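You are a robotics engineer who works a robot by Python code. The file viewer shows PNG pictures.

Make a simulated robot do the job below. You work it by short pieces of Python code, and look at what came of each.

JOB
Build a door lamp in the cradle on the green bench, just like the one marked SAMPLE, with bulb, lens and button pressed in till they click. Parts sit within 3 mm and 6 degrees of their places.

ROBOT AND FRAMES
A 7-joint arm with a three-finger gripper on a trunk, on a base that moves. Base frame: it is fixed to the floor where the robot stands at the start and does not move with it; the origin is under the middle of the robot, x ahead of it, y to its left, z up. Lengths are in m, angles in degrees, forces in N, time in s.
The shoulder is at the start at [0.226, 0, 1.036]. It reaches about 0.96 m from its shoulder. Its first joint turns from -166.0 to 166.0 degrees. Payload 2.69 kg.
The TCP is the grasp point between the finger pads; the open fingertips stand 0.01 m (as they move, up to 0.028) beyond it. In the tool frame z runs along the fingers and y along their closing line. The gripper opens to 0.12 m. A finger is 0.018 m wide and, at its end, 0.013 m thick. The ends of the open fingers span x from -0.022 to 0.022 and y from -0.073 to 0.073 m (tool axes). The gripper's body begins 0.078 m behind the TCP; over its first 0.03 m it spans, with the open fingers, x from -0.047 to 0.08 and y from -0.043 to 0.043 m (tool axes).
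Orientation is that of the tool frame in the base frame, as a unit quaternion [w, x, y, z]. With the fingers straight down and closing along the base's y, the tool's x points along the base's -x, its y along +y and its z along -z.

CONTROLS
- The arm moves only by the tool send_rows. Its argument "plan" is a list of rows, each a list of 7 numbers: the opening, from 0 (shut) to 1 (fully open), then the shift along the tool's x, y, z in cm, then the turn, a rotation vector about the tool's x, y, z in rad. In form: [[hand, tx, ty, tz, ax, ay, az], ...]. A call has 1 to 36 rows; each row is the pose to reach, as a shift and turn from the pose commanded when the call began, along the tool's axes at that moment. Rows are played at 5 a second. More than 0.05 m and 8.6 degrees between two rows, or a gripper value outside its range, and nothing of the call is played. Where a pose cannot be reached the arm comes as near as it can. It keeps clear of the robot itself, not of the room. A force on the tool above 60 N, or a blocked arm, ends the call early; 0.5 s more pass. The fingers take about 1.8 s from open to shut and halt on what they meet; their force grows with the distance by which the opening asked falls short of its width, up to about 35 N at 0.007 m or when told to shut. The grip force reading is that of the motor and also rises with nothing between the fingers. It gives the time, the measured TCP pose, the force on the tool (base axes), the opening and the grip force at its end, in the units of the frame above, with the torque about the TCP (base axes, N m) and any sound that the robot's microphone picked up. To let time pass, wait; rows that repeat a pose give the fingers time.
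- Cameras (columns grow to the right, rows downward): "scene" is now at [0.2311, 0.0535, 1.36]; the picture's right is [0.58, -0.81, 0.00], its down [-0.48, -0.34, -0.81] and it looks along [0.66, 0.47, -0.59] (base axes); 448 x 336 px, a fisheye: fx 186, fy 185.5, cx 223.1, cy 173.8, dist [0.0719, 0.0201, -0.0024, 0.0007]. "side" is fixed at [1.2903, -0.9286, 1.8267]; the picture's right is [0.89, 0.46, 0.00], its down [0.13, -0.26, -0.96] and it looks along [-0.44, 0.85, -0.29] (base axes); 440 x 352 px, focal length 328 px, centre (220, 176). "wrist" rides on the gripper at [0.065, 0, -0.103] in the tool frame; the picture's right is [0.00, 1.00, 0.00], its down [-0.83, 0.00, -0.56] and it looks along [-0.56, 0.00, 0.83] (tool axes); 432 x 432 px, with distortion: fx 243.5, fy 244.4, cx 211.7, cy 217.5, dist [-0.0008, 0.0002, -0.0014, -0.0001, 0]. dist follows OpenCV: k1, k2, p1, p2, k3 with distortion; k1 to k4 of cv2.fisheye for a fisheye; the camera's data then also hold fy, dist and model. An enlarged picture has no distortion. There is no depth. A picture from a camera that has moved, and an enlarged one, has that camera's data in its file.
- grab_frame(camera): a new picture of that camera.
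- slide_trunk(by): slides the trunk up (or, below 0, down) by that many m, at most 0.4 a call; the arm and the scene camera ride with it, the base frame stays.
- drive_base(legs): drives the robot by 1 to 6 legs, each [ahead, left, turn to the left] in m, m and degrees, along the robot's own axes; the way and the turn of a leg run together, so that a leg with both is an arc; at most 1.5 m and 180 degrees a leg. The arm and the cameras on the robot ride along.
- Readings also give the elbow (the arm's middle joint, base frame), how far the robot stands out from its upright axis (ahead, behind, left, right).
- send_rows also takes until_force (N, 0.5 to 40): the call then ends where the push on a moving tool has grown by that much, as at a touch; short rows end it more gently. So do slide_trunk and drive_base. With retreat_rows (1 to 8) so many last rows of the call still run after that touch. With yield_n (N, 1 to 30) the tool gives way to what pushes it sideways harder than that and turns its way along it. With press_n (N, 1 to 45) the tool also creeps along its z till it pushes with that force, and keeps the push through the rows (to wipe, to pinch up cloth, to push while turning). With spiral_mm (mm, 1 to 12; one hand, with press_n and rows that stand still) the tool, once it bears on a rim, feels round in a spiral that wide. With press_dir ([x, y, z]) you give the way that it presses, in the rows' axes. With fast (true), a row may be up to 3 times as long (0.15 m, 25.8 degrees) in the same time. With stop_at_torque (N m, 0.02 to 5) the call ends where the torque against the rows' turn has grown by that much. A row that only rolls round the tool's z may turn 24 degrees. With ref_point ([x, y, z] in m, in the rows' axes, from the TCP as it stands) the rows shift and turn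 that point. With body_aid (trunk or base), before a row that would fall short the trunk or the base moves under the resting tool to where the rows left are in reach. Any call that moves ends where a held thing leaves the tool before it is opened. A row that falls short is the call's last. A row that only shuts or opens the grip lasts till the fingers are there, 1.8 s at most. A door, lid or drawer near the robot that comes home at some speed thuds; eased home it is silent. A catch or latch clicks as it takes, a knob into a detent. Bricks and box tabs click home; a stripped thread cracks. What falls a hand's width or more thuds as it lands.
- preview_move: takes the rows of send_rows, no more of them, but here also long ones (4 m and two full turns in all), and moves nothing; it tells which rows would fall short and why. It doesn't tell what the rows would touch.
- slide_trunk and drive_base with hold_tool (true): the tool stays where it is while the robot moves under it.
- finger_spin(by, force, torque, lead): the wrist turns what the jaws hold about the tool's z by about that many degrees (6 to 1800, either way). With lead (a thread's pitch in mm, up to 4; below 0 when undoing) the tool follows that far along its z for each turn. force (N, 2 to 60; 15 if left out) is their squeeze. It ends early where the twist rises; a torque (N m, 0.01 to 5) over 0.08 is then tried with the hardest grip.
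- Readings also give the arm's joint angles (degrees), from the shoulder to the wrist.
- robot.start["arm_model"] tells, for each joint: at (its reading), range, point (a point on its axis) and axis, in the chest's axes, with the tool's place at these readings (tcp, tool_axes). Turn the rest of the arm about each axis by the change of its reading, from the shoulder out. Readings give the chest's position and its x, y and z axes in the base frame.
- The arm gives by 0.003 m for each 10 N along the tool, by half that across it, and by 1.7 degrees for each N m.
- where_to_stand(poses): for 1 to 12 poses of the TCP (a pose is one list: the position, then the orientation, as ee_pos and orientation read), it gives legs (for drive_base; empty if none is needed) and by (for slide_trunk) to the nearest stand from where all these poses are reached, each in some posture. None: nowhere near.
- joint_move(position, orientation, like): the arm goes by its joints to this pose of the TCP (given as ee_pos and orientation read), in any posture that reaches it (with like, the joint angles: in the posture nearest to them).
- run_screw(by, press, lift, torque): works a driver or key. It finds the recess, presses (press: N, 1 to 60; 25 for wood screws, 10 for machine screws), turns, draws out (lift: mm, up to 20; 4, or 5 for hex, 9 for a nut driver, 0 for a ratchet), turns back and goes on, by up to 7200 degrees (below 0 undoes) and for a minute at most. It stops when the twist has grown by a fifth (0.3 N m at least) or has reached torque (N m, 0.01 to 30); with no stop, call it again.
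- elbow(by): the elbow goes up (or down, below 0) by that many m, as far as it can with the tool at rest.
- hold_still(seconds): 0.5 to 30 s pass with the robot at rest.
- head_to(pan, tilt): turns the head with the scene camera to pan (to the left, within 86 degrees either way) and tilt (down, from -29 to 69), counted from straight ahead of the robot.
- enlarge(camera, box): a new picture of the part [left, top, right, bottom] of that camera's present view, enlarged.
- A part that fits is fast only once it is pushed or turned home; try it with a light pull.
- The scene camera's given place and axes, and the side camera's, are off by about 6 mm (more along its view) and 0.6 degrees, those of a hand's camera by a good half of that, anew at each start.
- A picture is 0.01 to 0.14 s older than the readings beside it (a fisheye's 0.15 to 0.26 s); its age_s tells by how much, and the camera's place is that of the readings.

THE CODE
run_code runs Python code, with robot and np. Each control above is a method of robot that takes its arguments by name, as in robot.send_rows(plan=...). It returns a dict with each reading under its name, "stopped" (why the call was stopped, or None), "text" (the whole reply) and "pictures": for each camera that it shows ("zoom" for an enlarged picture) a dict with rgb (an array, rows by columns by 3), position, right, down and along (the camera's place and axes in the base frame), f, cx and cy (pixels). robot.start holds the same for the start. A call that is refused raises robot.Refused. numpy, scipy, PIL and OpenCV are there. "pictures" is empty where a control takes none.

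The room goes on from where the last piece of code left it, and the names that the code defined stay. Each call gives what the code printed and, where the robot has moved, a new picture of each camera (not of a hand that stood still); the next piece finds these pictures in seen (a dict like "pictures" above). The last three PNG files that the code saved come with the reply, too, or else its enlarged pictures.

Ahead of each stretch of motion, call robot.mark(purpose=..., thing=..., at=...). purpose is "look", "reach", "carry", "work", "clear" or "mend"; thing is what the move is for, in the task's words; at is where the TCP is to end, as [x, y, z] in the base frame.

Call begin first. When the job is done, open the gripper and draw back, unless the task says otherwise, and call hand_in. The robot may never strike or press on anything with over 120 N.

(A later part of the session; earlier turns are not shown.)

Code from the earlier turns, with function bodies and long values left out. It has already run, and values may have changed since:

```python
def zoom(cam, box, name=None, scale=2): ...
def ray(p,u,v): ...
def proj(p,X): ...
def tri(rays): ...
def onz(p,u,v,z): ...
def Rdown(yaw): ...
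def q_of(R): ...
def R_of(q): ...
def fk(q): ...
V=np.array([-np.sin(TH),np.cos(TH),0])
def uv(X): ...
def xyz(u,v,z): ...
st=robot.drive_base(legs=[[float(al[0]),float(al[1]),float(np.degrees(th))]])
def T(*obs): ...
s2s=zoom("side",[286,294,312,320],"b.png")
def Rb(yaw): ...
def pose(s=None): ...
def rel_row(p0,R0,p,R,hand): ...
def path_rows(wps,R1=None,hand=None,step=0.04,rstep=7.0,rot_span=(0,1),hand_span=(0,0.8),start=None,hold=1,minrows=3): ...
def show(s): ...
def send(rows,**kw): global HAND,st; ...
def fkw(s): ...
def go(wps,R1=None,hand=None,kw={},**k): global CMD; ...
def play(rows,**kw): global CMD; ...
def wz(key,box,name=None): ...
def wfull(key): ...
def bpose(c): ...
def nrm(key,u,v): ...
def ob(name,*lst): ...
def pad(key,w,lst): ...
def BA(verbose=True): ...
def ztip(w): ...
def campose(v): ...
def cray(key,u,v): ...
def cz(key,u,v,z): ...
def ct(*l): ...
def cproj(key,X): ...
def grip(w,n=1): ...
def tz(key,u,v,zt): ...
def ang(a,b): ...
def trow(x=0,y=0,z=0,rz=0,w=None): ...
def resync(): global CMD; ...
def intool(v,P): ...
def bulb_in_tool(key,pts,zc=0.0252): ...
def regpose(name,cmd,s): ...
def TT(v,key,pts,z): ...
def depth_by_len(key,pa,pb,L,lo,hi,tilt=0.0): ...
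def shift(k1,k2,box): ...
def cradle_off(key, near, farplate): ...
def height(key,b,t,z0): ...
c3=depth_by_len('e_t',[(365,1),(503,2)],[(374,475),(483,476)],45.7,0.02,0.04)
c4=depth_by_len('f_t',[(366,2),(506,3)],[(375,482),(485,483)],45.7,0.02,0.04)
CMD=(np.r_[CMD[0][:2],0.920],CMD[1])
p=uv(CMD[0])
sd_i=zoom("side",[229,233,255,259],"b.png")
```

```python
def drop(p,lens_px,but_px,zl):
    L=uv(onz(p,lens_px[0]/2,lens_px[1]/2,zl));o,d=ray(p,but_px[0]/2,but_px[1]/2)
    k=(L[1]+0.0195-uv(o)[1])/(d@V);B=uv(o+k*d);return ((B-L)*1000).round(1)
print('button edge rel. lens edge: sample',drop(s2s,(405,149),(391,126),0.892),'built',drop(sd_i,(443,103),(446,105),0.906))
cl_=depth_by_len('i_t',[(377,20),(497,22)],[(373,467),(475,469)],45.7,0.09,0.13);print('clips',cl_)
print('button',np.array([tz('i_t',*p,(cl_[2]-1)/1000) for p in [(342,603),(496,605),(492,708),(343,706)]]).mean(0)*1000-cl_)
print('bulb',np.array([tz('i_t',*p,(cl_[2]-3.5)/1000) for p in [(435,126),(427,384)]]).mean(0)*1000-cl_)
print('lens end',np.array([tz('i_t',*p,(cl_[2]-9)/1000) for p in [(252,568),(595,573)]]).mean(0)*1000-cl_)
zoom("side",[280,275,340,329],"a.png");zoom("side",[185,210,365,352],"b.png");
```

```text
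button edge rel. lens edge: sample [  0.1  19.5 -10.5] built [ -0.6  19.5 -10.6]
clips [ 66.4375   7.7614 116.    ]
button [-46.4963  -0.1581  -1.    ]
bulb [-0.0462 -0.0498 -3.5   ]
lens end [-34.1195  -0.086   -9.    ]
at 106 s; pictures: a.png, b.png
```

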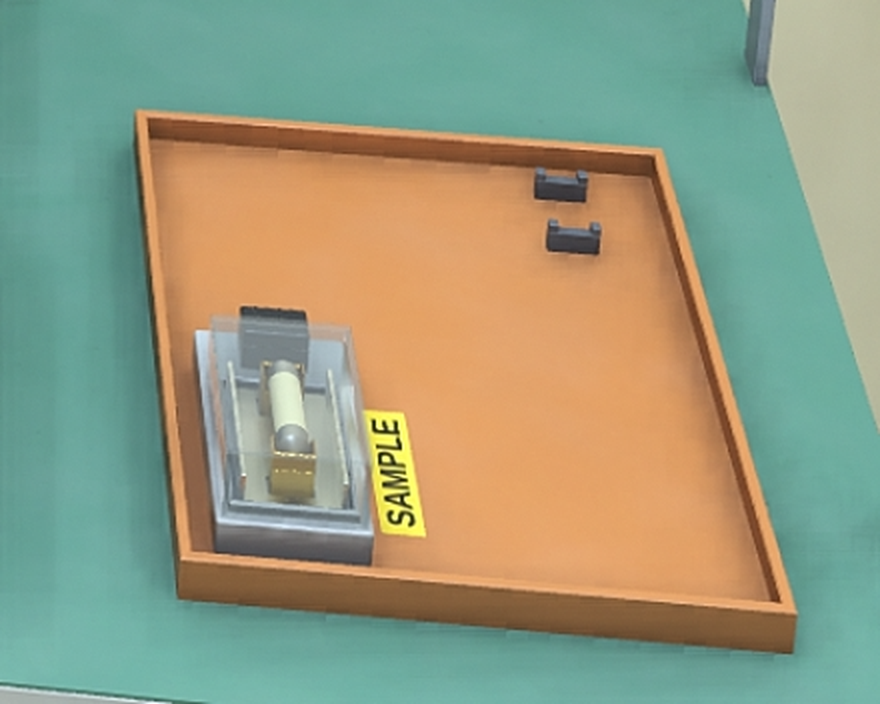

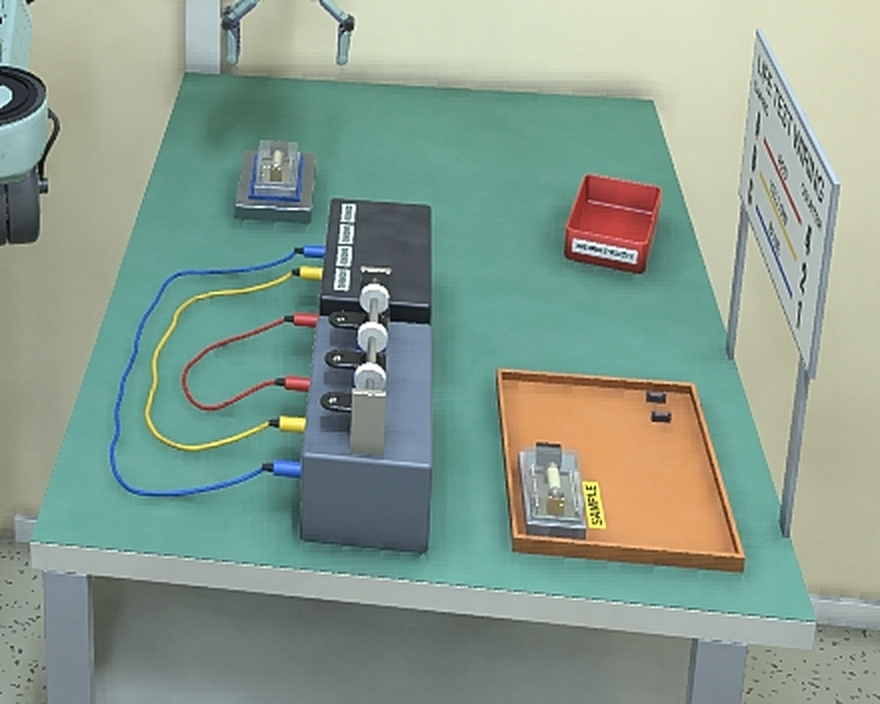

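Request:
hand_in()

```text
Handed in.
```

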